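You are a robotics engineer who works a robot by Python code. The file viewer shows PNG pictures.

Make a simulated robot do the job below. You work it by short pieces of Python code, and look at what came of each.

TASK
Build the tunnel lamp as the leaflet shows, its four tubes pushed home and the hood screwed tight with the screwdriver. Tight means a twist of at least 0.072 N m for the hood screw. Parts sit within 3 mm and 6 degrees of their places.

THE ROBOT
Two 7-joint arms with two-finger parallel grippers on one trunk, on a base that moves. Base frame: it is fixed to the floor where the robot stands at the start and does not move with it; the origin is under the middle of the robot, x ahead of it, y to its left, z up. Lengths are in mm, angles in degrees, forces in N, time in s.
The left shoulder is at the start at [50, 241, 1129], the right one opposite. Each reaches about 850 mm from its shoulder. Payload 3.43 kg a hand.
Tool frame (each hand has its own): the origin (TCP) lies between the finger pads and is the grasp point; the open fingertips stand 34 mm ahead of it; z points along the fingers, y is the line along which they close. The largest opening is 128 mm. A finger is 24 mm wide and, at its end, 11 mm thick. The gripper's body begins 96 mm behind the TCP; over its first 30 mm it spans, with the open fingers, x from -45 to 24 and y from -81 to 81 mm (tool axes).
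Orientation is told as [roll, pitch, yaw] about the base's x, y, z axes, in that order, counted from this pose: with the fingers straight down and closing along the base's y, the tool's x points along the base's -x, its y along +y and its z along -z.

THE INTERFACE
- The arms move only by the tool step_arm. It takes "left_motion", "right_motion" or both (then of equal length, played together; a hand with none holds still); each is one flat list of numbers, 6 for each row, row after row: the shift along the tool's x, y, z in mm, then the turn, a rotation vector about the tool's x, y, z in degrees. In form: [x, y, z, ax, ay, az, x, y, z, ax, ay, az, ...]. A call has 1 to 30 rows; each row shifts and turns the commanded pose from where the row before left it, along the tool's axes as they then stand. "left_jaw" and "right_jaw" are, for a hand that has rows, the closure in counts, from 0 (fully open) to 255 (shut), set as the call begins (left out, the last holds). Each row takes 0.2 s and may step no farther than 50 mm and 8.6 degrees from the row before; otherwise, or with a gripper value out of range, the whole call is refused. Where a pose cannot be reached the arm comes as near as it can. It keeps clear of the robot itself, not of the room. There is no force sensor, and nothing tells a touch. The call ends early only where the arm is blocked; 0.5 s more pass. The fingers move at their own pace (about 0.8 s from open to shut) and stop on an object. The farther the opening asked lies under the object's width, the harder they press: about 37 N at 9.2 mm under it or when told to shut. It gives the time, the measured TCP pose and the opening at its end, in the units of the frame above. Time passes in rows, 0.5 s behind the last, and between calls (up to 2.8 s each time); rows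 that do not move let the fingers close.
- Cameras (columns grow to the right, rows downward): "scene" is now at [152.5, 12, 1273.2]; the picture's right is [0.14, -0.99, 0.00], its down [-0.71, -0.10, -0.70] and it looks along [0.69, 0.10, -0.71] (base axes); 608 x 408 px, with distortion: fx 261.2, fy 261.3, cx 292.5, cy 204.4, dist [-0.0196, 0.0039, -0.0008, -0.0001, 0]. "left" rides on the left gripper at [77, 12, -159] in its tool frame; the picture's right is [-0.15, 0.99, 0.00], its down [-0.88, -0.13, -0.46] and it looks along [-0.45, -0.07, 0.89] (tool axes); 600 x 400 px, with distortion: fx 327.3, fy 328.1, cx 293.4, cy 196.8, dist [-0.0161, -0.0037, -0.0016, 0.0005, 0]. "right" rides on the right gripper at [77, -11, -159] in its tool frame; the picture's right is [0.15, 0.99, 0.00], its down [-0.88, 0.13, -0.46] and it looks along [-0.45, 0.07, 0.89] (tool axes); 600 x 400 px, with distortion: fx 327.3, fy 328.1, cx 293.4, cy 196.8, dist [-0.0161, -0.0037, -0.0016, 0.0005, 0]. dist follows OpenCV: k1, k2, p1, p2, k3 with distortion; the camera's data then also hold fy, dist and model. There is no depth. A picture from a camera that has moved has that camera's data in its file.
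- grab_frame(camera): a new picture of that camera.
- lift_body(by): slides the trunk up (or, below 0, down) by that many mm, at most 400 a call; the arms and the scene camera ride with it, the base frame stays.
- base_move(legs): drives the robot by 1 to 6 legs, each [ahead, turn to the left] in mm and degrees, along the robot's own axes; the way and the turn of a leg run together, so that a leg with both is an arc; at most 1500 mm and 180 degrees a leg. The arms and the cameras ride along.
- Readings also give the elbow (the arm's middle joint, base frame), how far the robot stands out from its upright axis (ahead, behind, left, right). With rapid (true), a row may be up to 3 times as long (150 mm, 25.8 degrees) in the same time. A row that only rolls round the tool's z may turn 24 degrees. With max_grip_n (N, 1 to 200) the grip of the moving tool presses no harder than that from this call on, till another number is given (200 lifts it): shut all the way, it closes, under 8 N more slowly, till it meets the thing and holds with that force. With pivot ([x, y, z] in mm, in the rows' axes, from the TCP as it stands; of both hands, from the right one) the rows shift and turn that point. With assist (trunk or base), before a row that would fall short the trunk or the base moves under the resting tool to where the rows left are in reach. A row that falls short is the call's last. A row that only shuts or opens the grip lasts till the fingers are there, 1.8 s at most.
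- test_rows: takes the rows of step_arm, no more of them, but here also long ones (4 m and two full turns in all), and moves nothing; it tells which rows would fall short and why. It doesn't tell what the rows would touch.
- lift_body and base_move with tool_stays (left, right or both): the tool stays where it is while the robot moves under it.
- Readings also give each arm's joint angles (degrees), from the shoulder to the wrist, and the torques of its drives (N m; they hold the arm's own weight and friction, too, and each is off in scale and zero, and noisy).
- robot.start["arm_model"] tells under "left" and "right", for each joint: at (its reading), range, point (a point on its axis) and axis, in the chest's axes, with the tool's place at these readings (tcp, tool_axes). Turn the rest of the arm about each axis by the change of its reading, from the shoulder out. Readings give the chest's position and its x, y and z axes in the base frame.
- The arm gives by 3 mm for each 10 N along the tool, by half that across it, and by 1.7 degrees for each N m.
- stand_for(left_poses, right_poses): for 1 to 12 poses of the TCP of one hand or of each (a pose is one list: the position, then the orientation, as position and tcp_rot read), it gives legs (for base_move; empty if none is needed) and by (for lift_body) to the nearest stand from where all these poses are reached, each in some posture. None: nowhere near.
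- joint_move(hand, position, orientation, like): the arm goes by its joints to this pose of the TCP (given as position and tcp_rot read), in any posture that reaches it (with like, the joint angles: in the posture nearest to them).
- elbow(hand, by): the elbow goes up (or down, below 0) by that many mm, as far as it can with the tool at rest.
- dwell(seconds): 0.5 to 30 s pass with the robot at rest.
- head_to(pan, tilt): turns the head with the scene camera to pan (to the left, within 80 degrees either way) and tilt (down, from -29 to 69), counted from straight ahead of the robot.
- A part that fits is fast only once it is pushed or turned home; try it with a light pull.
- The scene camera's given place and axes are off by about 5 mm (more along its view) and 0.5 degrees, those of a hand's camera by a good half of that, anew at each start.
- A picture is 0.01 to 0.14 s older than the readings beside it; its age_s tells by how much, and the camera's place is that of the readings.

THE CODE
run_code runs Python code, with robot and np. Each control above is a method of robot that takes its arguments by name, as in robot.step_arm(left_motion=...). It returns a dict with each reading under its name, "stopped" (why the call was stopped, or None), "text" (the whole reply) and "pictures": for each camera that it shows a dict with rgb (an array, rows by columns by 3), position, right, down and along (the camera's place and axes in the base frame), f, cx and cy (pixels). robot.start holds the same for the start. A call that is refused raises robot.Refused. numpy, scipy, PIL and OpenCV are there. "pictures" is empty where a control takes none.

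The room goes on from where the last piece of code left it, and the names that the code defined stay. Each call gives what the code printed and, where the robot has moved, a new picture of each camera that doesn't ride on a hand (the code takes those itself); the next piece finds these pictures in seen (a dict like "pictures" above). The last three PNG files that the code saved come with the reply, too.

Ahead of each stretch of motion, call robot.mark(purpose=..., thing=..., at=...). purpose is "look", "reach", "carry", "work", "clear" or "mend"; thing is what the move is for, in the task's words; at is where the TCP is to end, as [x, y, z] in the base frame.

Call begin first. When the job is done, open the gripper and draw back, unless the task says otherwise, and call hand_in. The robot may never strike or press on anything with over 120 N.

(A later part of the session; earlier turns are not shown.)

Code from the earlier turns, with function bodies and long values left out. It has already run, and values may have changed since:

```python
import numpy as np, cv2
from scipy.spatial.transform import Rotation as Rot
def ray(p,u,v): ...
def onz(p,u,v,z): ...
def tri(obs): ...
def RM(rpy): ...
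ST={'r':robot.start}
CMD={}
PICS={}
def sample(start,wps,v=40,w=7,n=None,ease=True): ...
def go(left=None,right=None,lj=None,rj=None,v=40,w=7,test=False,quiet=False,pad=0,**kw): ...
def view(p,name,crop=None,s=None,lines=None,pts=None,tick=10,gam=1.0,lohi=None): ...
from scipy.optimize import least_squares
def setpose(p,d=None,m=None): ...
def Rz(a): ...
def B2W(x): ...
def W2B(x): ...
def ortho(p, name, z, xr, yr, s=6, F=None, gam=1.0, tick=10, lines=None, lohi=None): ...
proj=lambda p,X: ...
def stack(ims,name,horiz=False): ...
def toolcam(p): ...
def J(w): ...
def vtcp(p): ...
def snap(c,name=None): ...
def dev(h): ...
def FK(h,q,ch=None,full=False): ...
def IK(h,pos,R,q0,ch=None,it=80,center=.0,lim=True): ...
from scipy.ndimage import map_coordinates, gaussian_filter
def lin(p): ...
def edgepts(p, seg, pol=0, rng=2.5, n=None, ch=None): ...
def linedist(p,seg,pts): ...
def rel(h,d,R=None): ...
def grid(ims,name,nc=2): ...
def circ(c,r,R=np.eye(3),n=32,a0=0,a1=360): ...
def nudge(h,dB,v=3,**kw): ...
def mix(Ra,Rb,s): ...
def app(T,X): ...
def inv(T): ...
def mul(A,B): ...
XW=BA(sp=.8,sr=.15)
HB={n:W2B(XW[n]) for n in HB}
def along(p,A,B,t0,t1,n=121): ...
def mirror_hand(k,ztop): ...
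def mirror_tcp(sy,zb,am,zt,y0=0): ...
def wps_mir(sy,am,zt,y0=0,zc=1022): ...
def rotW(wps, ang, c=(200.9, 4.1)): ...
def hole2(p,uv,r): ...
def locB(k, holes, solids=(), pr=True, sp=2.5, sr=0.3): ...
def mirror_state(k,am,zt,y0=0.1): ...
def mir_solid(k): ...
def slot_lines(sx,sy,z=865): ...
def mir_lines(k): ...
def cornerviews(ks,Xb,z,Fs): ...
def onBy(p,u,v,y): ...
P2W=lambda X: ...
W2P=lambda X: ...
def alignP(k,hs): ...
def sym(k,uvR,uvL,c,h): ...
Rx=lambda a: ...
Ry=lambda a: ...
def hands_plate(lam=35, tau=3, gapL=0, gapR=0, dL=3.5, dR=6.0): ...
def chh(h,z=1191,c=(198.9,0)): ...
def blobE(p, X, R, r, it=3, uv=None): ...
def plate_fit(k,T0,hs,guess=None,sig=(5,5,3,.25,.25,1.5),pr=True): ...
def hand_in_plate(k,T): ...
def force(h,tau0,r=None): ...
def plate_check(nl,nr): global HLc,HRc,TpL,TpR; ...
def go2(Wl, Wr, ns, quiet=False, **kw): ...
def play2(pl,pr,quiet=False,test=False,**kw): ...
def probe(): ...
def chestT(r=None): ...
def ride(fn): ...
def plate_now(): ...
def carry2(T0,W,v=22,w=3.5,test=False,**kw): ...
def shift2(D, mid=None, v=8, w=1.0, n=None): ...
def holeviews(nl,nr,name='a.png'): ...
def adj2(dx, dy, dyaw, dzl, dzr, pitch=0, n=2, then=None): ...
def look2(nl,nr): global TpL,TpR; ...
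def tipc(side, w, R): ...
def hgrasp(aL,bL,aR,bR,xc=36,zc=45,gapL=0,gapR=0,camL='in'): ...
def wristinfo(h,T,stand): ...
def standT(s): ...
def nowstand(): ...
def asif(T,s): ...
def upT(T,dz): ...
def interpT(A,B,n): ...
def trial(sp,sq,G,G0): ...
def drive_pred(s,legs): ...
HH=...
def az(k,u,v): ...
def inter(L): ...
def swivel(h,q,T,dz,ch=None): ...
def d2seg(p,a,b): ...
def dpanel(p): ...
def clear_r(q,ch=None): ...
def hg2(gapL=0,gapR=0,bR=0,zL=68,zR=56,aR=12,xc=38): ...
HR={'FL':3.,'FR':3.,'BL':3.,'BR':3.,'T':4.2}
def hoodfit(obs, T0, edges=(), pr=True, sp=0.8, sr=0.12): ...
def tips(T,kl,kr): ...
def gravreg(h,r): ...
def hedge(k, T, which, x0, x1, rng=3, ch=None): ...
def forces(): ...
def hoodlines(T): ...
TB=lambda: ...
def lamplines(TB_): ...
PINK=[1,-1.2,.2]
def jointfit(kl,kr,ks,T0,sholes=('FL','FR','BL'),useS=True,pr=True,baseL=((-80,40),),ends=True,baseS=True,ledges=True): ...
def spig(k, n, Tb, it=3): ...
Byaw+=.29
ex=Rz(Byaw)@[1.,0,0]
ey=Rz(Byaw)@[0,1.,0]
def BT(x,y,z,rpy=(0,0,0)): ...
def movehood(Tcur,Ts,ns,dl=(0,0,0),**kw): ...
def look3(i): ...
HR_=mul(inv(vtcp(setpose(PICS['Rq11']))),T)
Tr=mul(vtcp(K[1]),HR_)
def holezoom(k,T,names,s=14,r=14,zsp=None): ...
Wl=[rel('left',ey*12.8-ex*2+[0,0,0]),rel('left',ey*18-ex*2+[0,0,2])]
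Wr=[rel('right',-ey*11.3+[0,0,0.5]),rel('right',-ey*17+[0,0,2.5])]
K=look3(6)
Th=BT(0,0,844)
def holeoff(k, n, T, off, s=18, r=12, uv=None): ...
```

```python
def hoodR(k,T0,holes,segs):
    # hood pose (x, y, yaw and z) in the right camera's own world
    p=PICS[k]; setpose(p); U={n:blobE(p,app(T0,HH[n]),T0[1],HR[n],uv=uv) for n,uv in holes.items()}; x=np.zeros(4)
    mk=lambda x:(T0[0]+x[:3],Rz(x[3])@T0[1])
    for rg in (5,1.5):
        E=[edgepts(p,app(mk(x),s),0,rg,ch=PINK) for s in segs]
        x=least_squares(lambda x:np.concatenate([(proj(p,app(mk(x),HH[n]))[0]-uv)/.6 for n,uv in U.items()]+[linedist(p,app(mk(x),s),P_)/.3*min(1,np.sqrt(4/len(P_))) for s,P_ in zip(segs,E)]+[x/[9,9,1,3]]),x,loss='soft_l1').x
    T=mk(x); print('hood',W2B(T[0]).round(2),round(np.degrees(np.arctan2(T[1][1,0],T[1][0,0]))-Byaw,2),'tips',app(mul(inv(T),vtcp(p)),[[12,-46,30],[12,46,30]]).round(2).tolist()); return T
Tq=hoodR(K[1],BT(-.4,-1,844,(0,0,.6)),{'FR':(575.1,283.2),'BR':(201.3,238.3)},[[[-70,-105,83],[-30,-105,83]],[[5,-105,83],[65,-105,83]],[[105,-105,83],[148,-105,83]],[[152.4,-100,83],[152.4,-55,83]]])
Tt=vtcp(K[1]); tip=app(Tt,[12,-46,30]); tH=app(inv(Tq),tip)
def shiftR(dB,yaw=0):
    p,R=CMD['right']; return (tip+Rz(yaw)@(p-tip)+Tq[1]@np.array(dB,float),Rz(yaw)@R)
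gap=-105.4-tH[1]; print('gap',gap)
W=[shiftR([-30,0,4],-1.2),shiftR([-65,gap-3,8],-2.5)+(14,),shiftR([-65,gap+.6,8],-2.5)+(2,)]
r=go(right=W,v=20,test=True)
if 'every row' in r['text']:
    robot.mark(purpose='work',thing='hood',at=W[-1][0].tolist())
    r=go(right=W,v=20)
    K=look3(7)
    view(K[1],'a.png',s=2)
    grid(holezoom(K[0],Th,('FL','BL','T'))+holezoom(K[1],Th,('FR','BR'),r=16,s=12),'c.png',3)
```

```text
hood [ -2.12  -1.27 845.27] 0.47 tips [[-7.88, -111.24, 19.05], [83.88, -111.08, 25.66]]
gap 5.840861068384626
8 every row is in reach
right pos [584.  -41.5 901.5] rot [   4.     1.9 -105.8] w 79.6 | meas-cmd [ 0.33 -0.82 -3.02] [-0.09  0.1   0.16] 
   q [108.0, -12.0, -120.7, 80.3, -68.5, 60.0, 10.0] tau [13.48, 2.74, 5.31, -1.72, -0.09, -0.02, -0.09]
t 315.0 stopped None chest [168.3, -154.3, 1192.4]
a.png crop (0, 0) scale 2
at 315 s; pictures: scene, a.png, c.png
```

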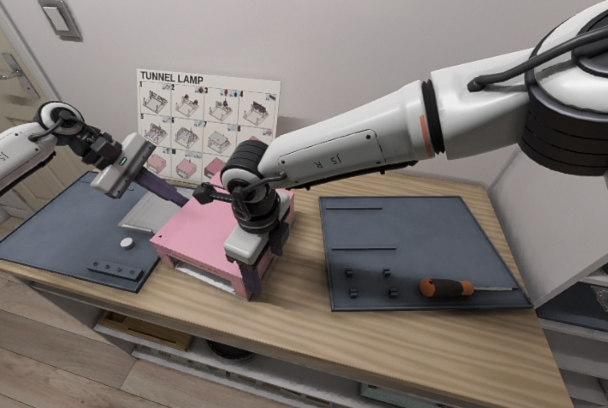

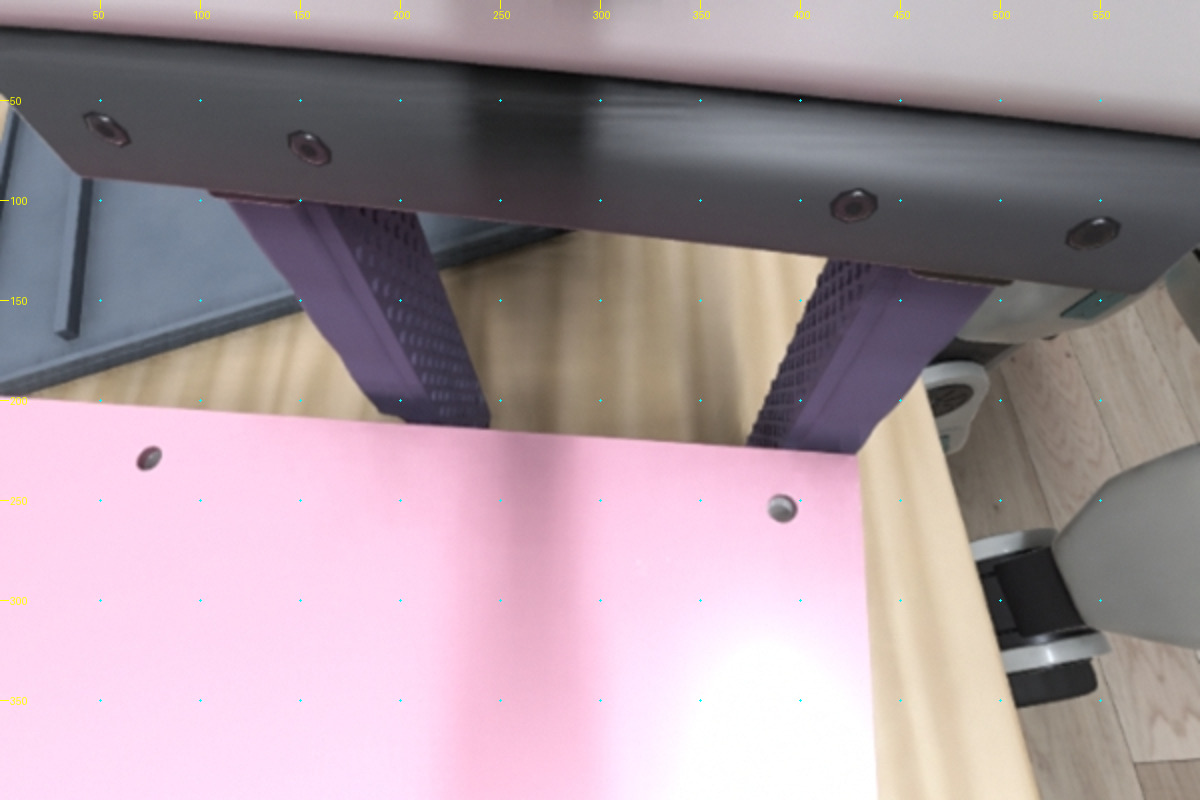

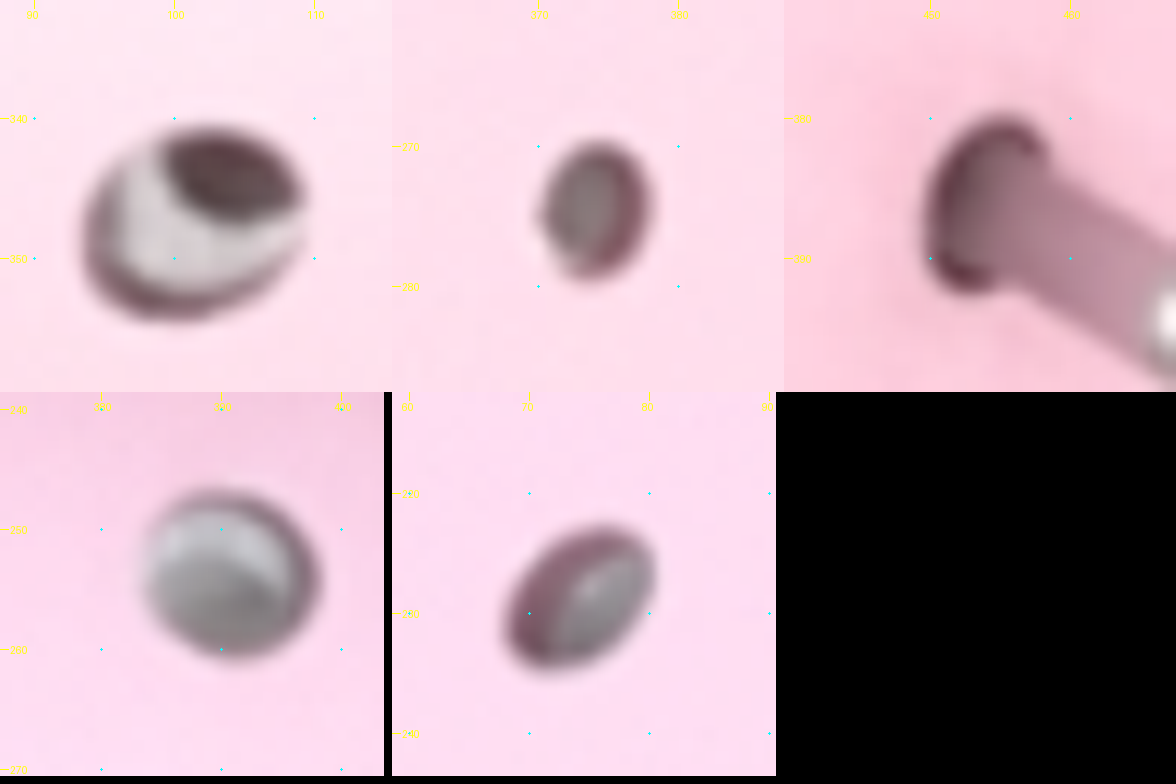

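```python
SG=[[[-60,-105,83],[-20,-105,83]],[[35,-105,83],[95,-105,83]],[[-87.9,-100,83],[-87.9,-70,83]]]
Tq=hoodR(K[1],Tq,{'FR':(390.6,253.7),'BR':(74.2,228.7)},SG)
nudge('right',[0,1.8,0],v=1)
K=look3(8); print(dev('right')@Rz(Byaw),forces()@Rz(Byaw))
Tq=hoodR(K[1],Tq,{'FR':(390.6,253.7),'BR':(74.2,228.7)},SG)
grid(holezoom(K[0],Th,('FL','BL','T'))+holezoom(K[1],Th,('FR','BR'),r=16,s=12),'c.png',3)
```

```text
hood [ -1.18   0.01 845.2 ] 0.36 tips [[-74.46, -106.39, 25.88], [17.24, -110.08, 32.32]]
[ 1.   -1.98  0.68] [[-0.24  0.32  0.52]
 [ 0.12 -0.67  1.23]]
hood [ -2.2    1.5  844.74] 0.22 tips [[-73.17, -105.48, 26.99], [18.54, -109.02, 33.34]]
at 316 s; pictures: scene, c.png
```

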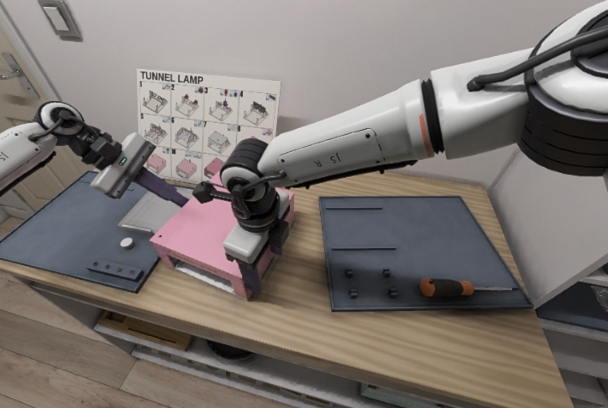

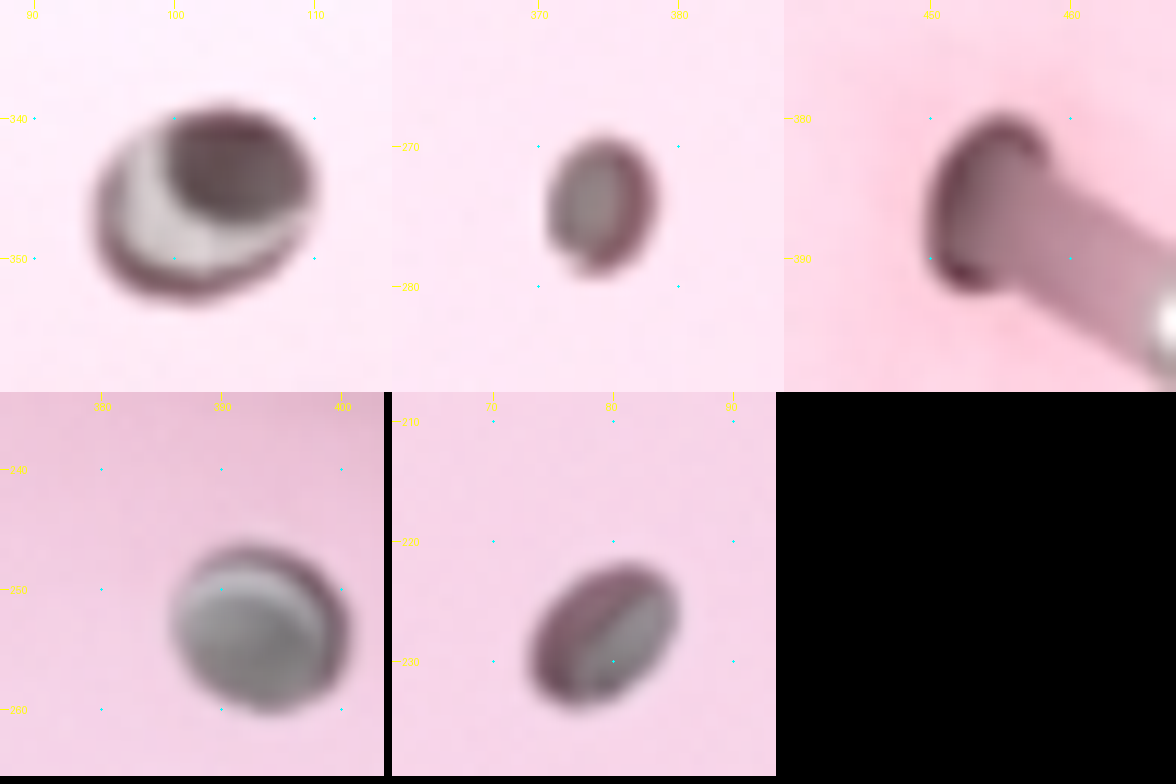

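```python
nudge('right',[0.3,.8,0],v=1)
K=look3(9); print(dev('right')@Rz(Byaw))
grid(holezoom(K[0],Th,('FL','BL','T'))+holezoom(K[1],Th,('FR','BR'),r=16,s=12),'c.png',3)
```

```text
[ 0.98 -1.37 -0.72]
at 317 s; pictures: scene, c.png
```

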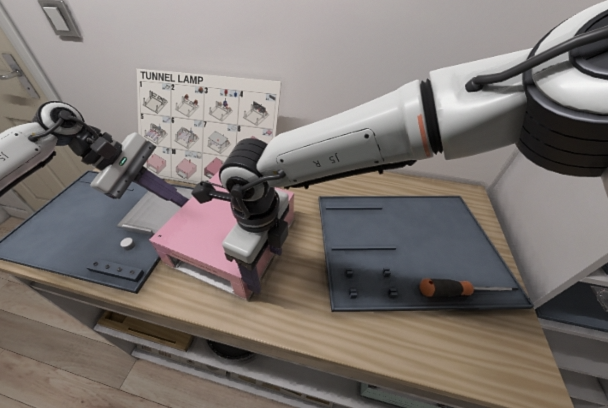

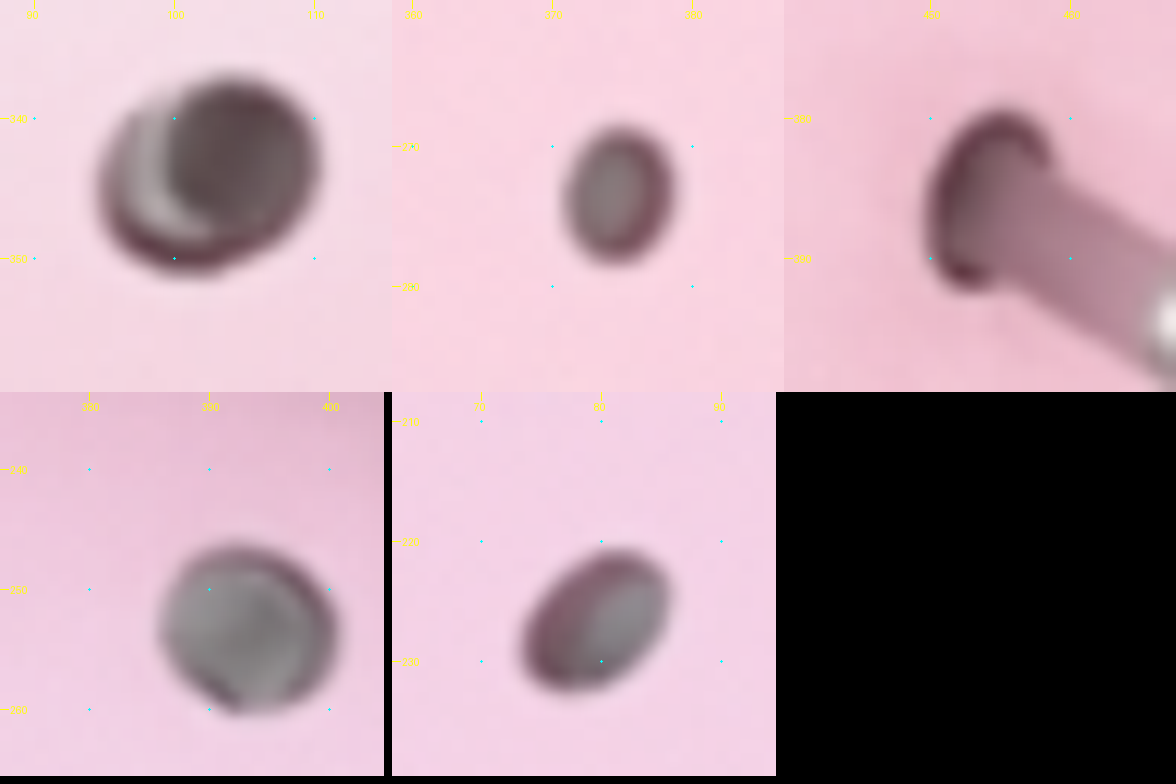

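```python
setpose(PICS['Rq3']); setpose(PICS['R2b']); setpose(PICS['S31'])
a=ortho('Rq3',None,855,(560,660),(-590,-340),5); b=ortho('R2b',None,855,(560,660),(-590,-340),5)
stack([a,b],'a.png')
view('Lq11','b.png',(0,130,100,260),7,pts=[XW[k] for k in ('s1','s2','s3','s4')])
view('Lq1','c.png',(0,140,160,280),7,pts=[XW[k] for k in ('s1','s2','s3','s4','knob')])
```

```text
b.png crop (0, 130) scale 7
c.png crop (0, 140) scale 7
at 317 s; pictures: a.png, b.png, c.png
```

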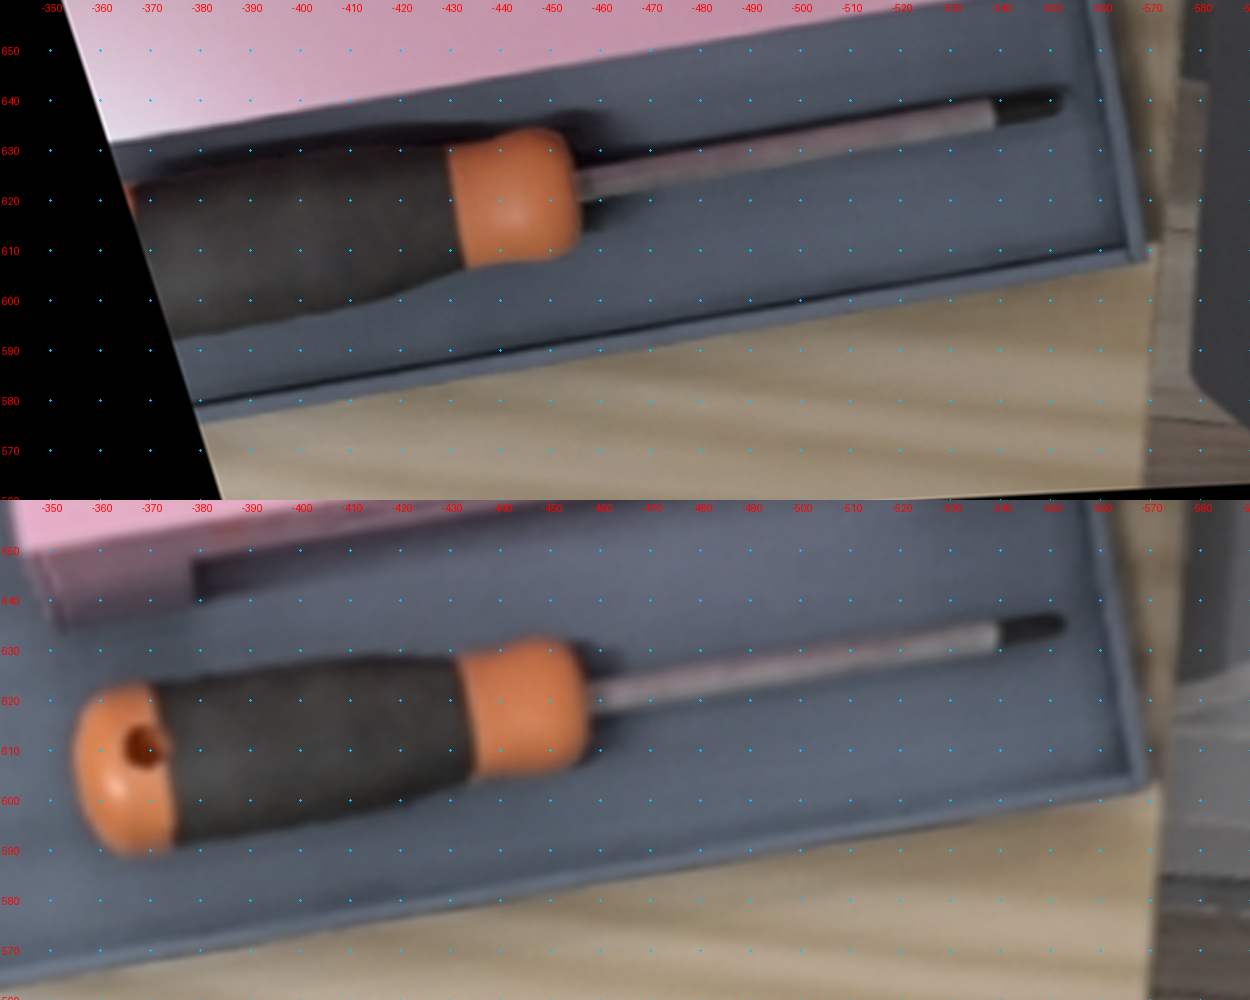

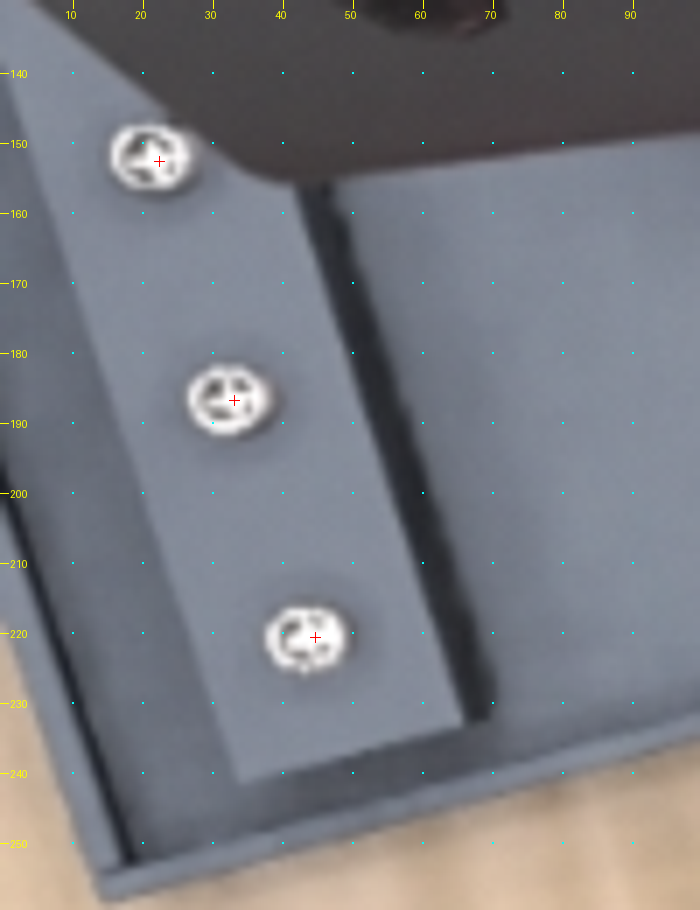

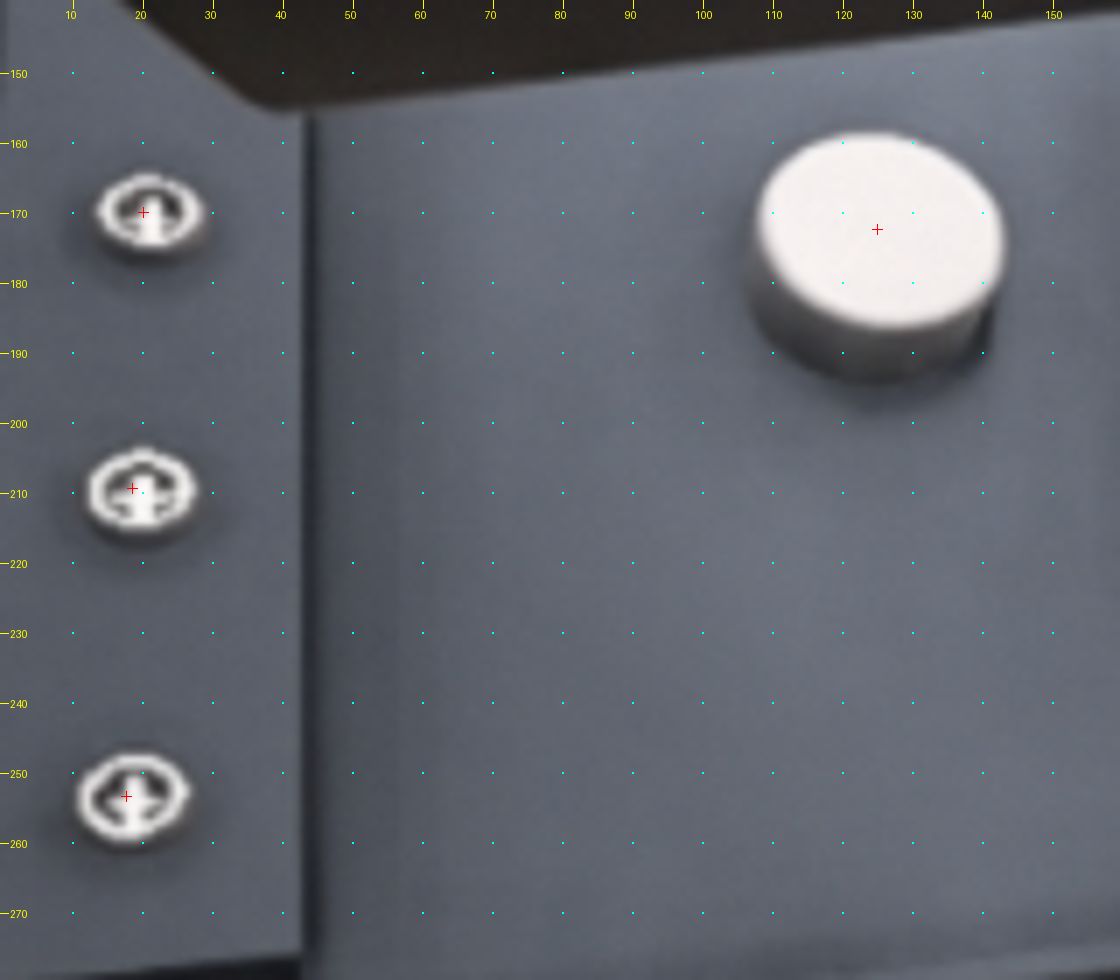

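```python
SD0=np.array([605.,-353.5,855.5]); SDu=Rz(-80.4)@[1.,0,0]
RS=RM([0,0,86.2]); SC={k:np.array([XW[k][0],XW[k][1],856.]) for k in ('s1','s2','s3','s4')}
Wl=[rel('left',ey*22+[0,0,12]),(np.array([600,240,945.]),mix(CMD['left'][1],RS,.65)),(SC['s4']+[0,0,34+17],RS,22)]
gp=SD0+88*SDu; Wr=[rel('right',-ey*22+[0,0,10]),(np.array([590,-180,945.]),RM([0,0,-95])),(np.array([gp[0],gp[1],932.]),RM([0,0,-80.4]))]
q=ST['r']['right_joint angles']; cl=[]
for T_ in sample(CMD['right'],Wr): q,e,m=IK('right',T_[0],T_[1],q); cl.append(clear_r(q))
print(np.min(cl,0),np.round(q),FK('right',q,None,True)[2][3].round())
r=go(left=Wl,right=Wr,v=35,test=True)
if 'every row' in r['text']:
    robot.mark(purpose='reach',thing='hood screw',at=Wl[-1][0].tolist())
    r=go(left=Wl,right=Wr,v=35,lj=J(17),rj=J(52),max_grip_n=20)
    snap('left','Ls1'); snap('right','Rs1'); snap('scene','Ss1')
    view('Ls1','a.png',s=2,pts=list(SC.values())); view('Rs1','b.png',s=2,pts=[SD0,gp,SD0+203*SDu]); view('Ls1','c.png',(265,210,345,290),12,pts=list(SC.values()))
```

```text
[ 96 122 122] [ 120.   52. -134.  106.  -77.   67.  -54.] [ 411. -626. 1280.]
14 every row is in reach
left pos [542.9 238.8 905.9] rot [-0.2  0.1 86.6] w 16.9 | meas-cmd [-1.99 -0.55 -1.1 ] [-0.11 -0.19  0.4 ] 
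   q [53.5, 77.3, -58.5, 114.1, -98.6, 89.0, -60.0] tau [6.83, 5.85, 6.43, 1.39, 0.02, -0.01, 0.01]
right pos [ 621.6 -442.1  928.8] rot [  0.    0.  -80.3] w 52.4 | meas-cmd [ 1.92 -1.83 -3.2 ] [0.  0.  0.1] 
   q [113.6, 54.8, -125.5, 105.5, -80.9, 71.5, -53.4] tau [12.69, -3.09, 5.87, -0.06, -0.06, 0.12, -0.03]
t 319.9 stopped None chest [167.5, -153.7, 1191.2]
a.png crop (0, 0) scale 2
b.png crop (0, 0) scale 2
c.png crop (265, 210) scale 12
at 320 s; pictures: scene, a.png, b.png, c.png
```

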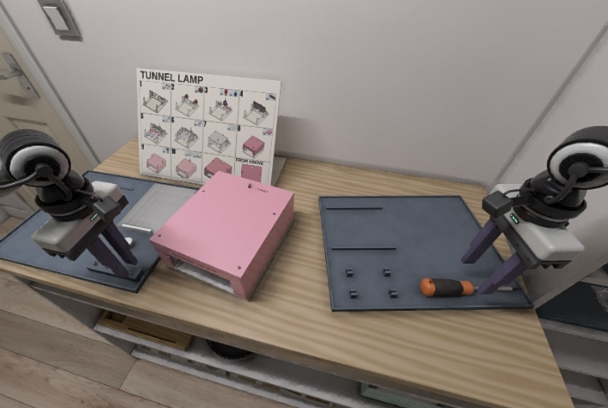

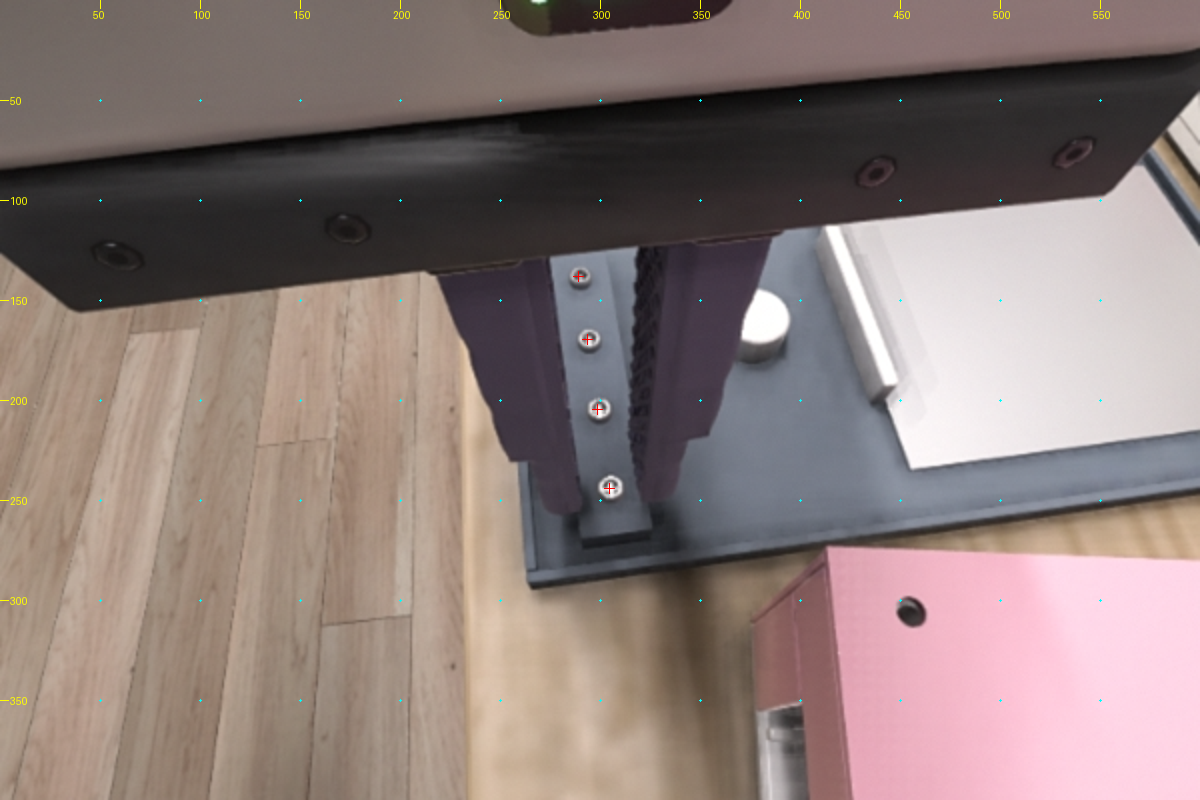

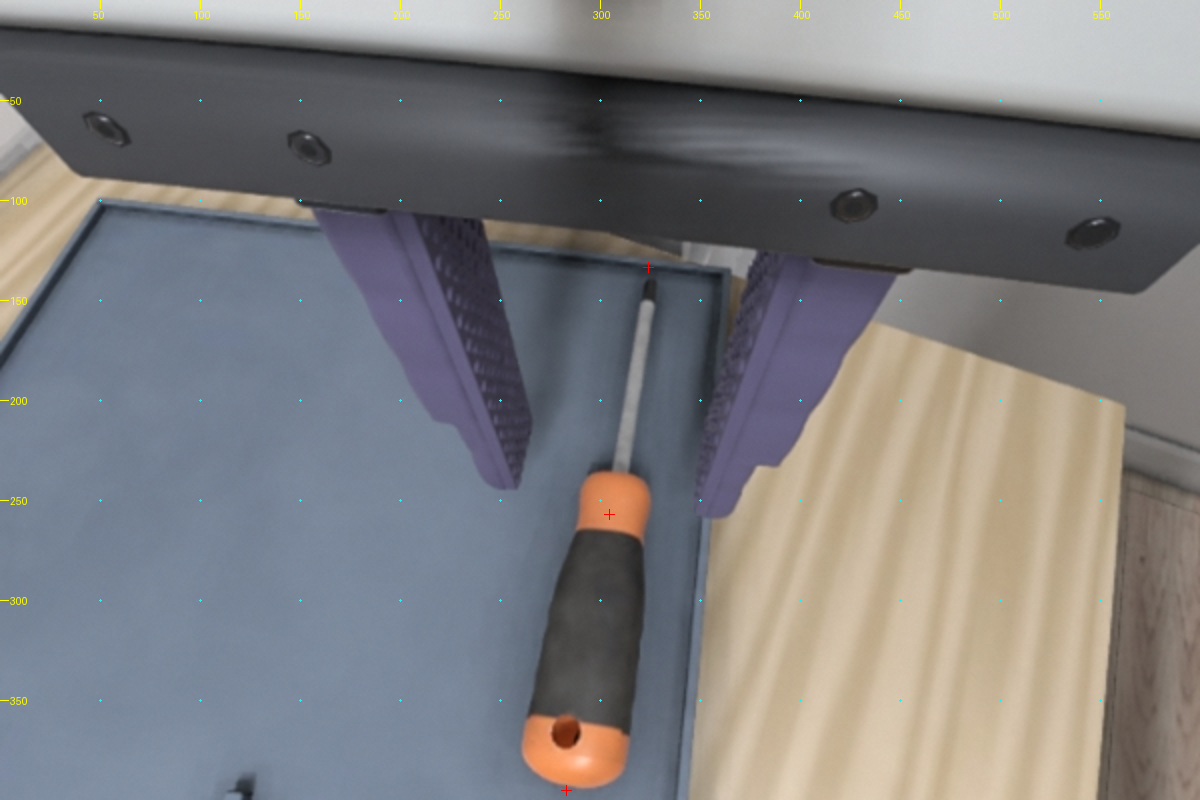

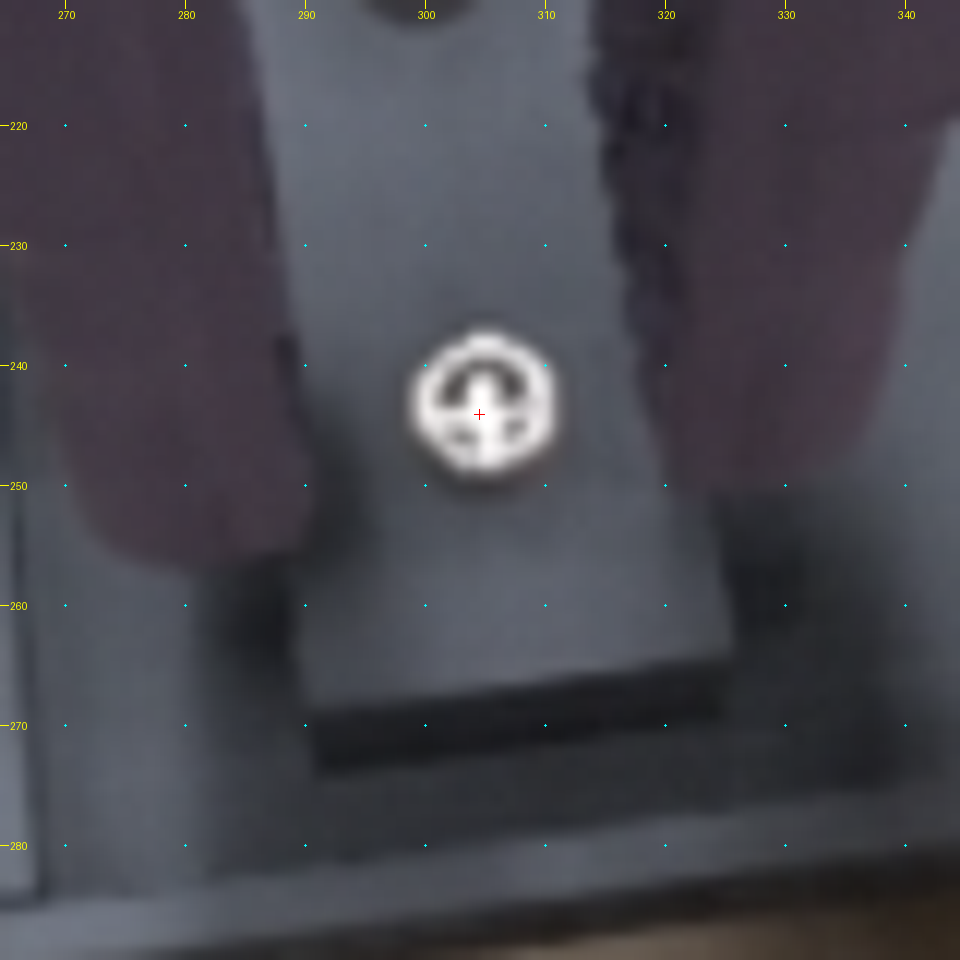

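```python
def ringc(p,uv,r):
    # centre of a bright ring or disc of radius r px, from its outer edge
    if isinstance(p,str): p=PICS[p]
    g=lin(p).mean(2); c=np.array(uv,float)
    for it in range(3):
        a=np.radians(np.arange(0,360,10)); s=np.arange(r-2,r+2.5,.1); E=[]
        for t in a:
            pf=map_coordinates(g,[c[1]+s*np.sin(t),c[0]+s*np.cos(t)],order=3); gr=-np.gradient(gaussian_filter(pf,3)); i=np.argmax(gr[3:-3])+3; E.append(c+s[i]*np.array([np.cos(t),np.sin(t)]))
        el=cv2.fitEllipse(np.array(E,np.float32)); c=np.array(el[0])
    return c,np.array(el[1])
p=PICS['Ls1']; U={}
for k in SC:
    X=SC[k]; uv=proj(p,X)[0]; r=4*p['f']/((X-p['position'])@p['along']); U[k],ax=ringc(p,uv,r*.97); print(k,U[k].round(2),ax.round(2),round(2*r,2),onz(p,*U[k],856).round(2))
print([np.linalg.norm(onz(p,*U['s1'],z)-onz(p,*U['s4'],z)).round(2) for z in (854,855,856,857)])
setpose(PICS['Lq11'])
print(tri([(p,289.9,268.8),(PICS['Lq11'],33.7,241.4)]),tri([(p,325.8,264.3),(PICS['Lq11'],65.7,233.0)]),tri([(p,*U['s4']),(PICS['Lq11'],*ringc('Lq11',(43.3,220.7),5)[0])]))
print('tip corners',[np.round(app(inv(vtcp(p)),x),1) for x in [SC['s4']]],vtcp(p)[0])
view('Ls1','a.png',(275,125,320,215),11,gam=.7)
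```

```text
s1 [289.67 137.02] [7.98 9.94] 10.04 [551.54 329.97 856.  ]
s2 [294.15 168.63] [ 8.82 10.32] 10.59 [549.4  299.82 856.  ]
s3 [299.26 203.66] [ 9.85 10.8 ] 11.2 [547.38 269.93 856.  ]
s4 [304.95 243.05] [11.04 11.57] 11.89 [545.32 240.03 856.  ]
[np.float64(91.02), np.float64(90.59), np.float64(90.16), np.float64(89.73)]
(array([532.26, 226.06, 851.32]), [array([0.1, 0.1]), array([-0.1, -0. ])]) (array([556.18, 224.23, 851.53]), [array([-0.1, -0.1]), array([0.1, 0.1])]) (array([545.34, 239.99, 856.03]), [array([0., 0.]), array([-0.1, -0. ])])
tip corners [array([ 0.6, -1. , 49.7])] [543.66 240.07 905.67]
a.png crop (275, 125) scale 11
at 320 s; pictures: a.png
```

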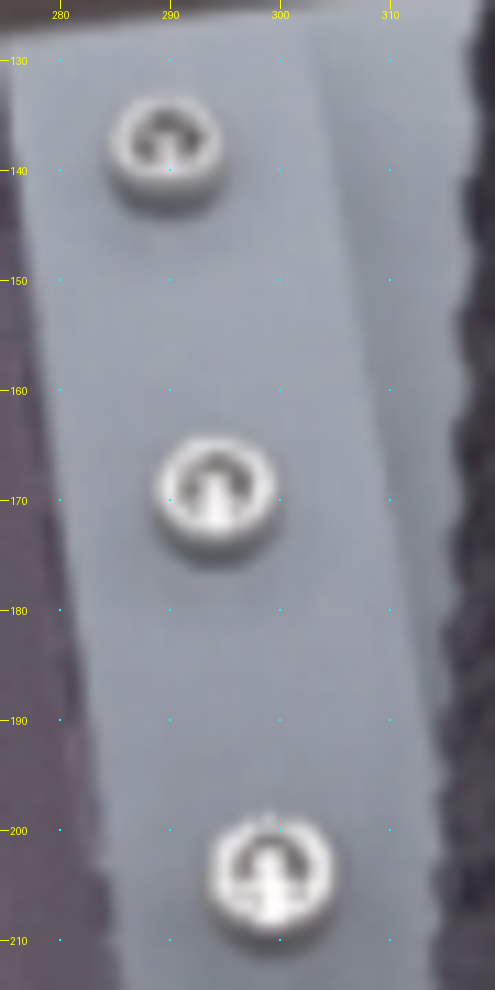

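```python
for k in SC: SC[k]=onz(PICS['Ls1'],*U[k],856.1)
def tooloff(k,X): return app(inv(vtcp(k)),X)
def screwc(k,X,r=3.9):
    p=PICS[k]; uv=proj(p,X)[0]; rp=r*p['f']/((X-p['position'])@p['along']); c,ax=ringc(p,uv,rp*.97); return c,ax
d=SC['s4']+[0,0,29.8]-vtcp('Ls1')[0]; print(d)
r=go(left=[rel('left',d*[.8,.8,1])],v=7)
snap('left','Ls2'); c,ax=screwc('Ls2',SC['s4']); X=onz(PICS['Ls2'],*c,856.1); print(c,ax,X,tooloff('Ls2',X).round(2),forces()[0])
view('Ls2','a.png',(265,205,345,280),12,gam=.8)
```

```text
[  1.65  -0.08 -19.77]
left pos [545.5 239.8 886.6] rot [-0.3  0.1 86.6] w 16.8 | meas-cmd [-0.71  0.51 -0.63] [-0.12 -0.29  0.4 ] 
   q [51.5, 76.6, -59.6, 112.9, -100.5, 86.2, -60.4] tau [6.06, 6.13, 5.83, 1.86, -0.01, 0.1, 0.14]
t 321.2 stopped None chest [167.4, -153.9, 1191.2]
[302.42 232.82] [11.59 12.53] [544.97 240.28 856.1 ] [ 0.23  0.1  29.99] [ 0.35 -0.15  1.29]
a.png crop (265, 205) scale 12
at 321 s; pictures: scene, a.png
```

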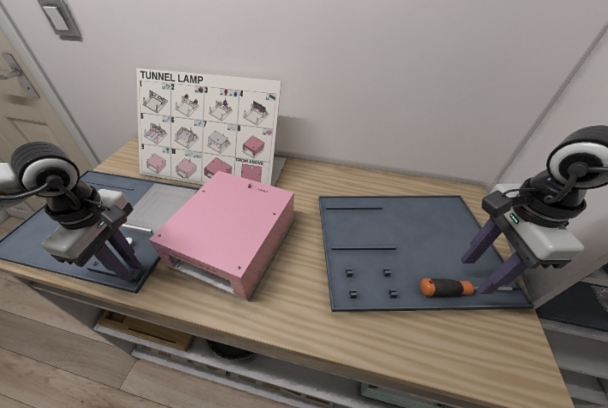

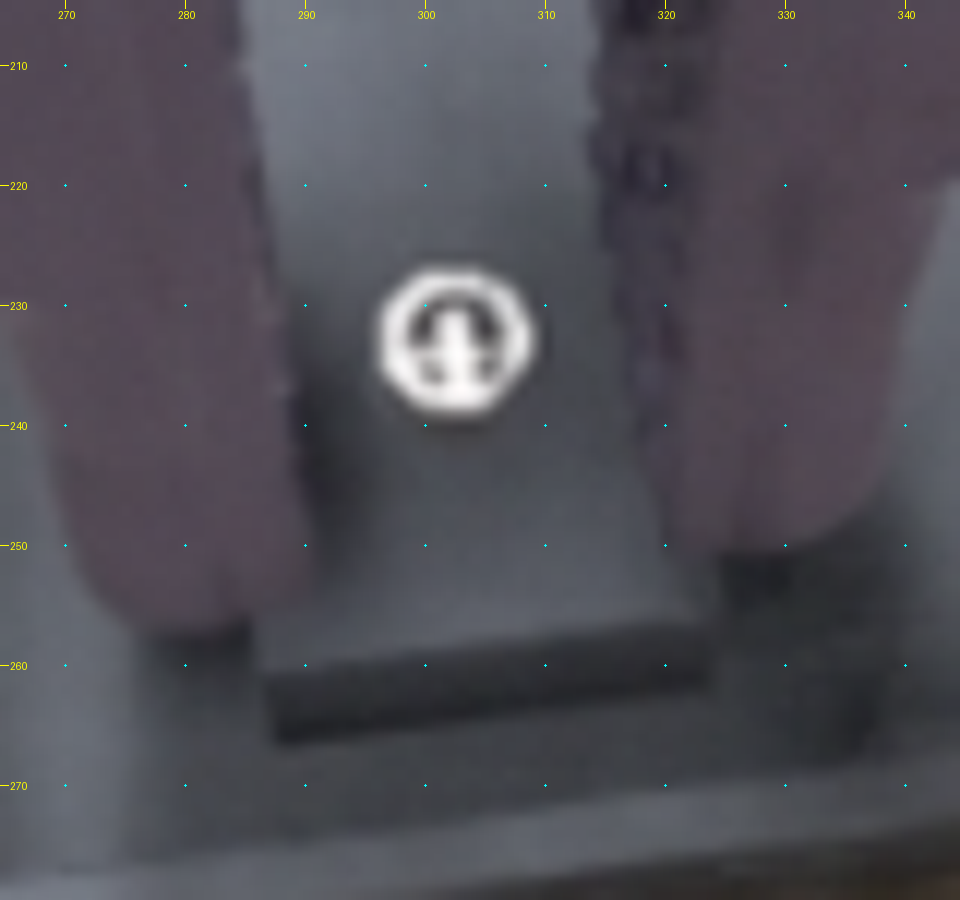

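```python
r=go(left=[rel('left',[0,0,-.4])],lj=255,max_grip_n=12,pad=3,quiet=True); print(r['left_grip_width'],r['clock'],dev('left'))
snap('left','Ls3'); a=view('Ls3',None,(275,210,335,270),11,gam=.8)
if 3<r['left_grip_width']<10:
    robot.mark(purpose='carry',thing='hood screw',at=(B2W(HB['pFL'])+[0,0,40]).tolist())
    r=go(left=[rel('left',[0,0,22])],v=8)
    snap('left','Ls4'); snap('scene','Ss4')
    stack([a,view('Ls4',None,(275,210,335,270),11,gam=.8)],'a.png',True); view('Ss4','b.png',(100,240,160,300),14,gam=.7)
else: a.save('a.png')
```

```text
8.6 323.0 [-1.31 -0.59 -1.13]
left pos [544.4 239.1 908.7] rot [-0.3 -0.1 86.6] w 8.6 | meas-cmd [-1.81 -0.19 -0.13] [ 0.08 -0.31  0.4 ] 
   q [53.5, 77.1, -58.0, 114.1, -98.7, 89.4, -59.9] tau [7.22, 5.15, 6.37, 1.31, 0.0, 0.12, 0.1]
t 324.3 stopped None chest [167.5, -153.8, 1191.2]
b.png crop (100, 240) scale 14
at 324 s; pictures: scene, a.png, b.png
```

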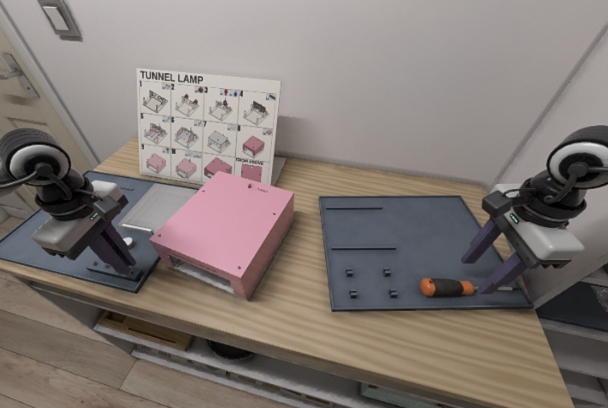

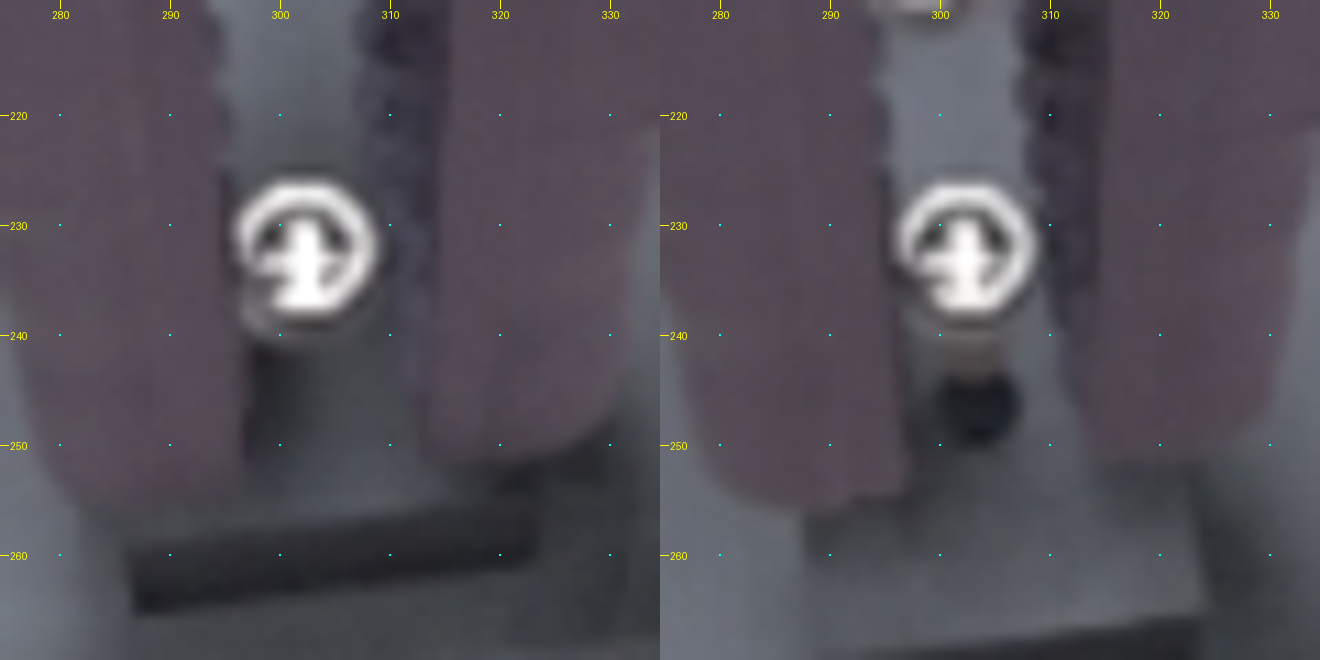

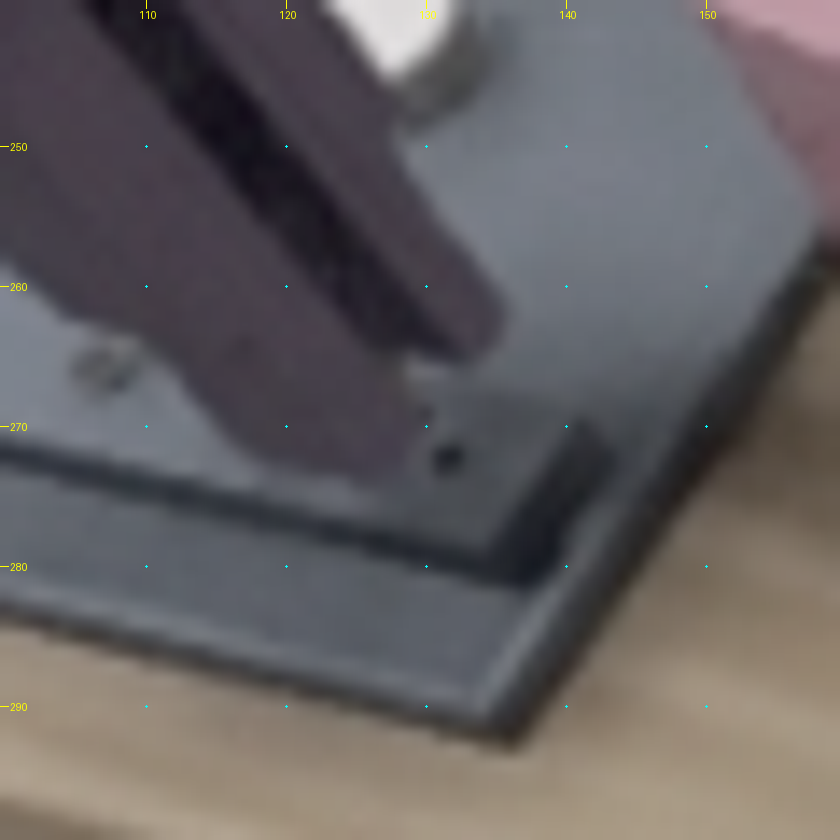

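```python
pt=toolcam('Ls4'); c,ax=ringc('Ls4',(302.2,231.8),6.0); print(c,ax)
o,d=ray(pt,*c); SH=o+d*(29.2-o[2])/d[2]; print('head in tool',SH)
Th=BT(-.3,0,844)
for k in ('Ls1','Ls2','Ls4'):
    p=PICS[k]; X=app(Th,HH['FL']); c=blobE(p,X,np.eye(3),3.); print(k,c,onz(p,*c,927).round(2),X.round(2))
HW={n:app(Th,HH[n]) for n in HH}
tgt=HW['FL']+[0,0,15+45.7]
W=[rel('left',[0,0,45]),(tgt+[-12,14,10],RS),(tgt+[1,0,0],RS,8)]
r=go(left=W,v=28,test=True)
if 'every row' in r['text']:
    r=go(left=W,v=28); snap('left','Ls5')
    view('Ls5','a.png',s=2,pts=list(HW.values())); view('Ls5','b.png',(275,215,335,275),14,gam=.8,pts=list(HW.values()))
```

```text
[302.4  231.86] [11.24 12.28]
head in tool [-0.09  0.05 29.2 ]
Ls1 [455.41 305.69] [594.86 175.57 927.  ] [594.35 174.07 927.  ]
Ls2 [474.01 297.46] [594.72 176.08 927.  ] [594.35 174.07 927.  ]
Ls4 [453.27 307.04] [595.8 173.5 927. ] [594.35 174.07 927.  ]
9 every row is in reach
left pos [593.6 172.8 985.3] rot [-0.3  0.  86.6] w 8.6 | meas-cmd [-1.75 -1.27 -2.4 ] [-0.02 -0.3   0.4 ] 
   q [72.4, 61.6, -61.8, 108.2, -94.4, 104.3, -50.7] tau [9.03, 2.88, 6.35, 1.17, -0.06, -0.06, -0.02]
t 326.6 stopped None chest [168.4, -154.1, 1188.8]
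a.png crop (0, 0) scale 2
b.png crop (275, 215) scale 14
at 327 s; pictures: scene, a.png, b.png
```

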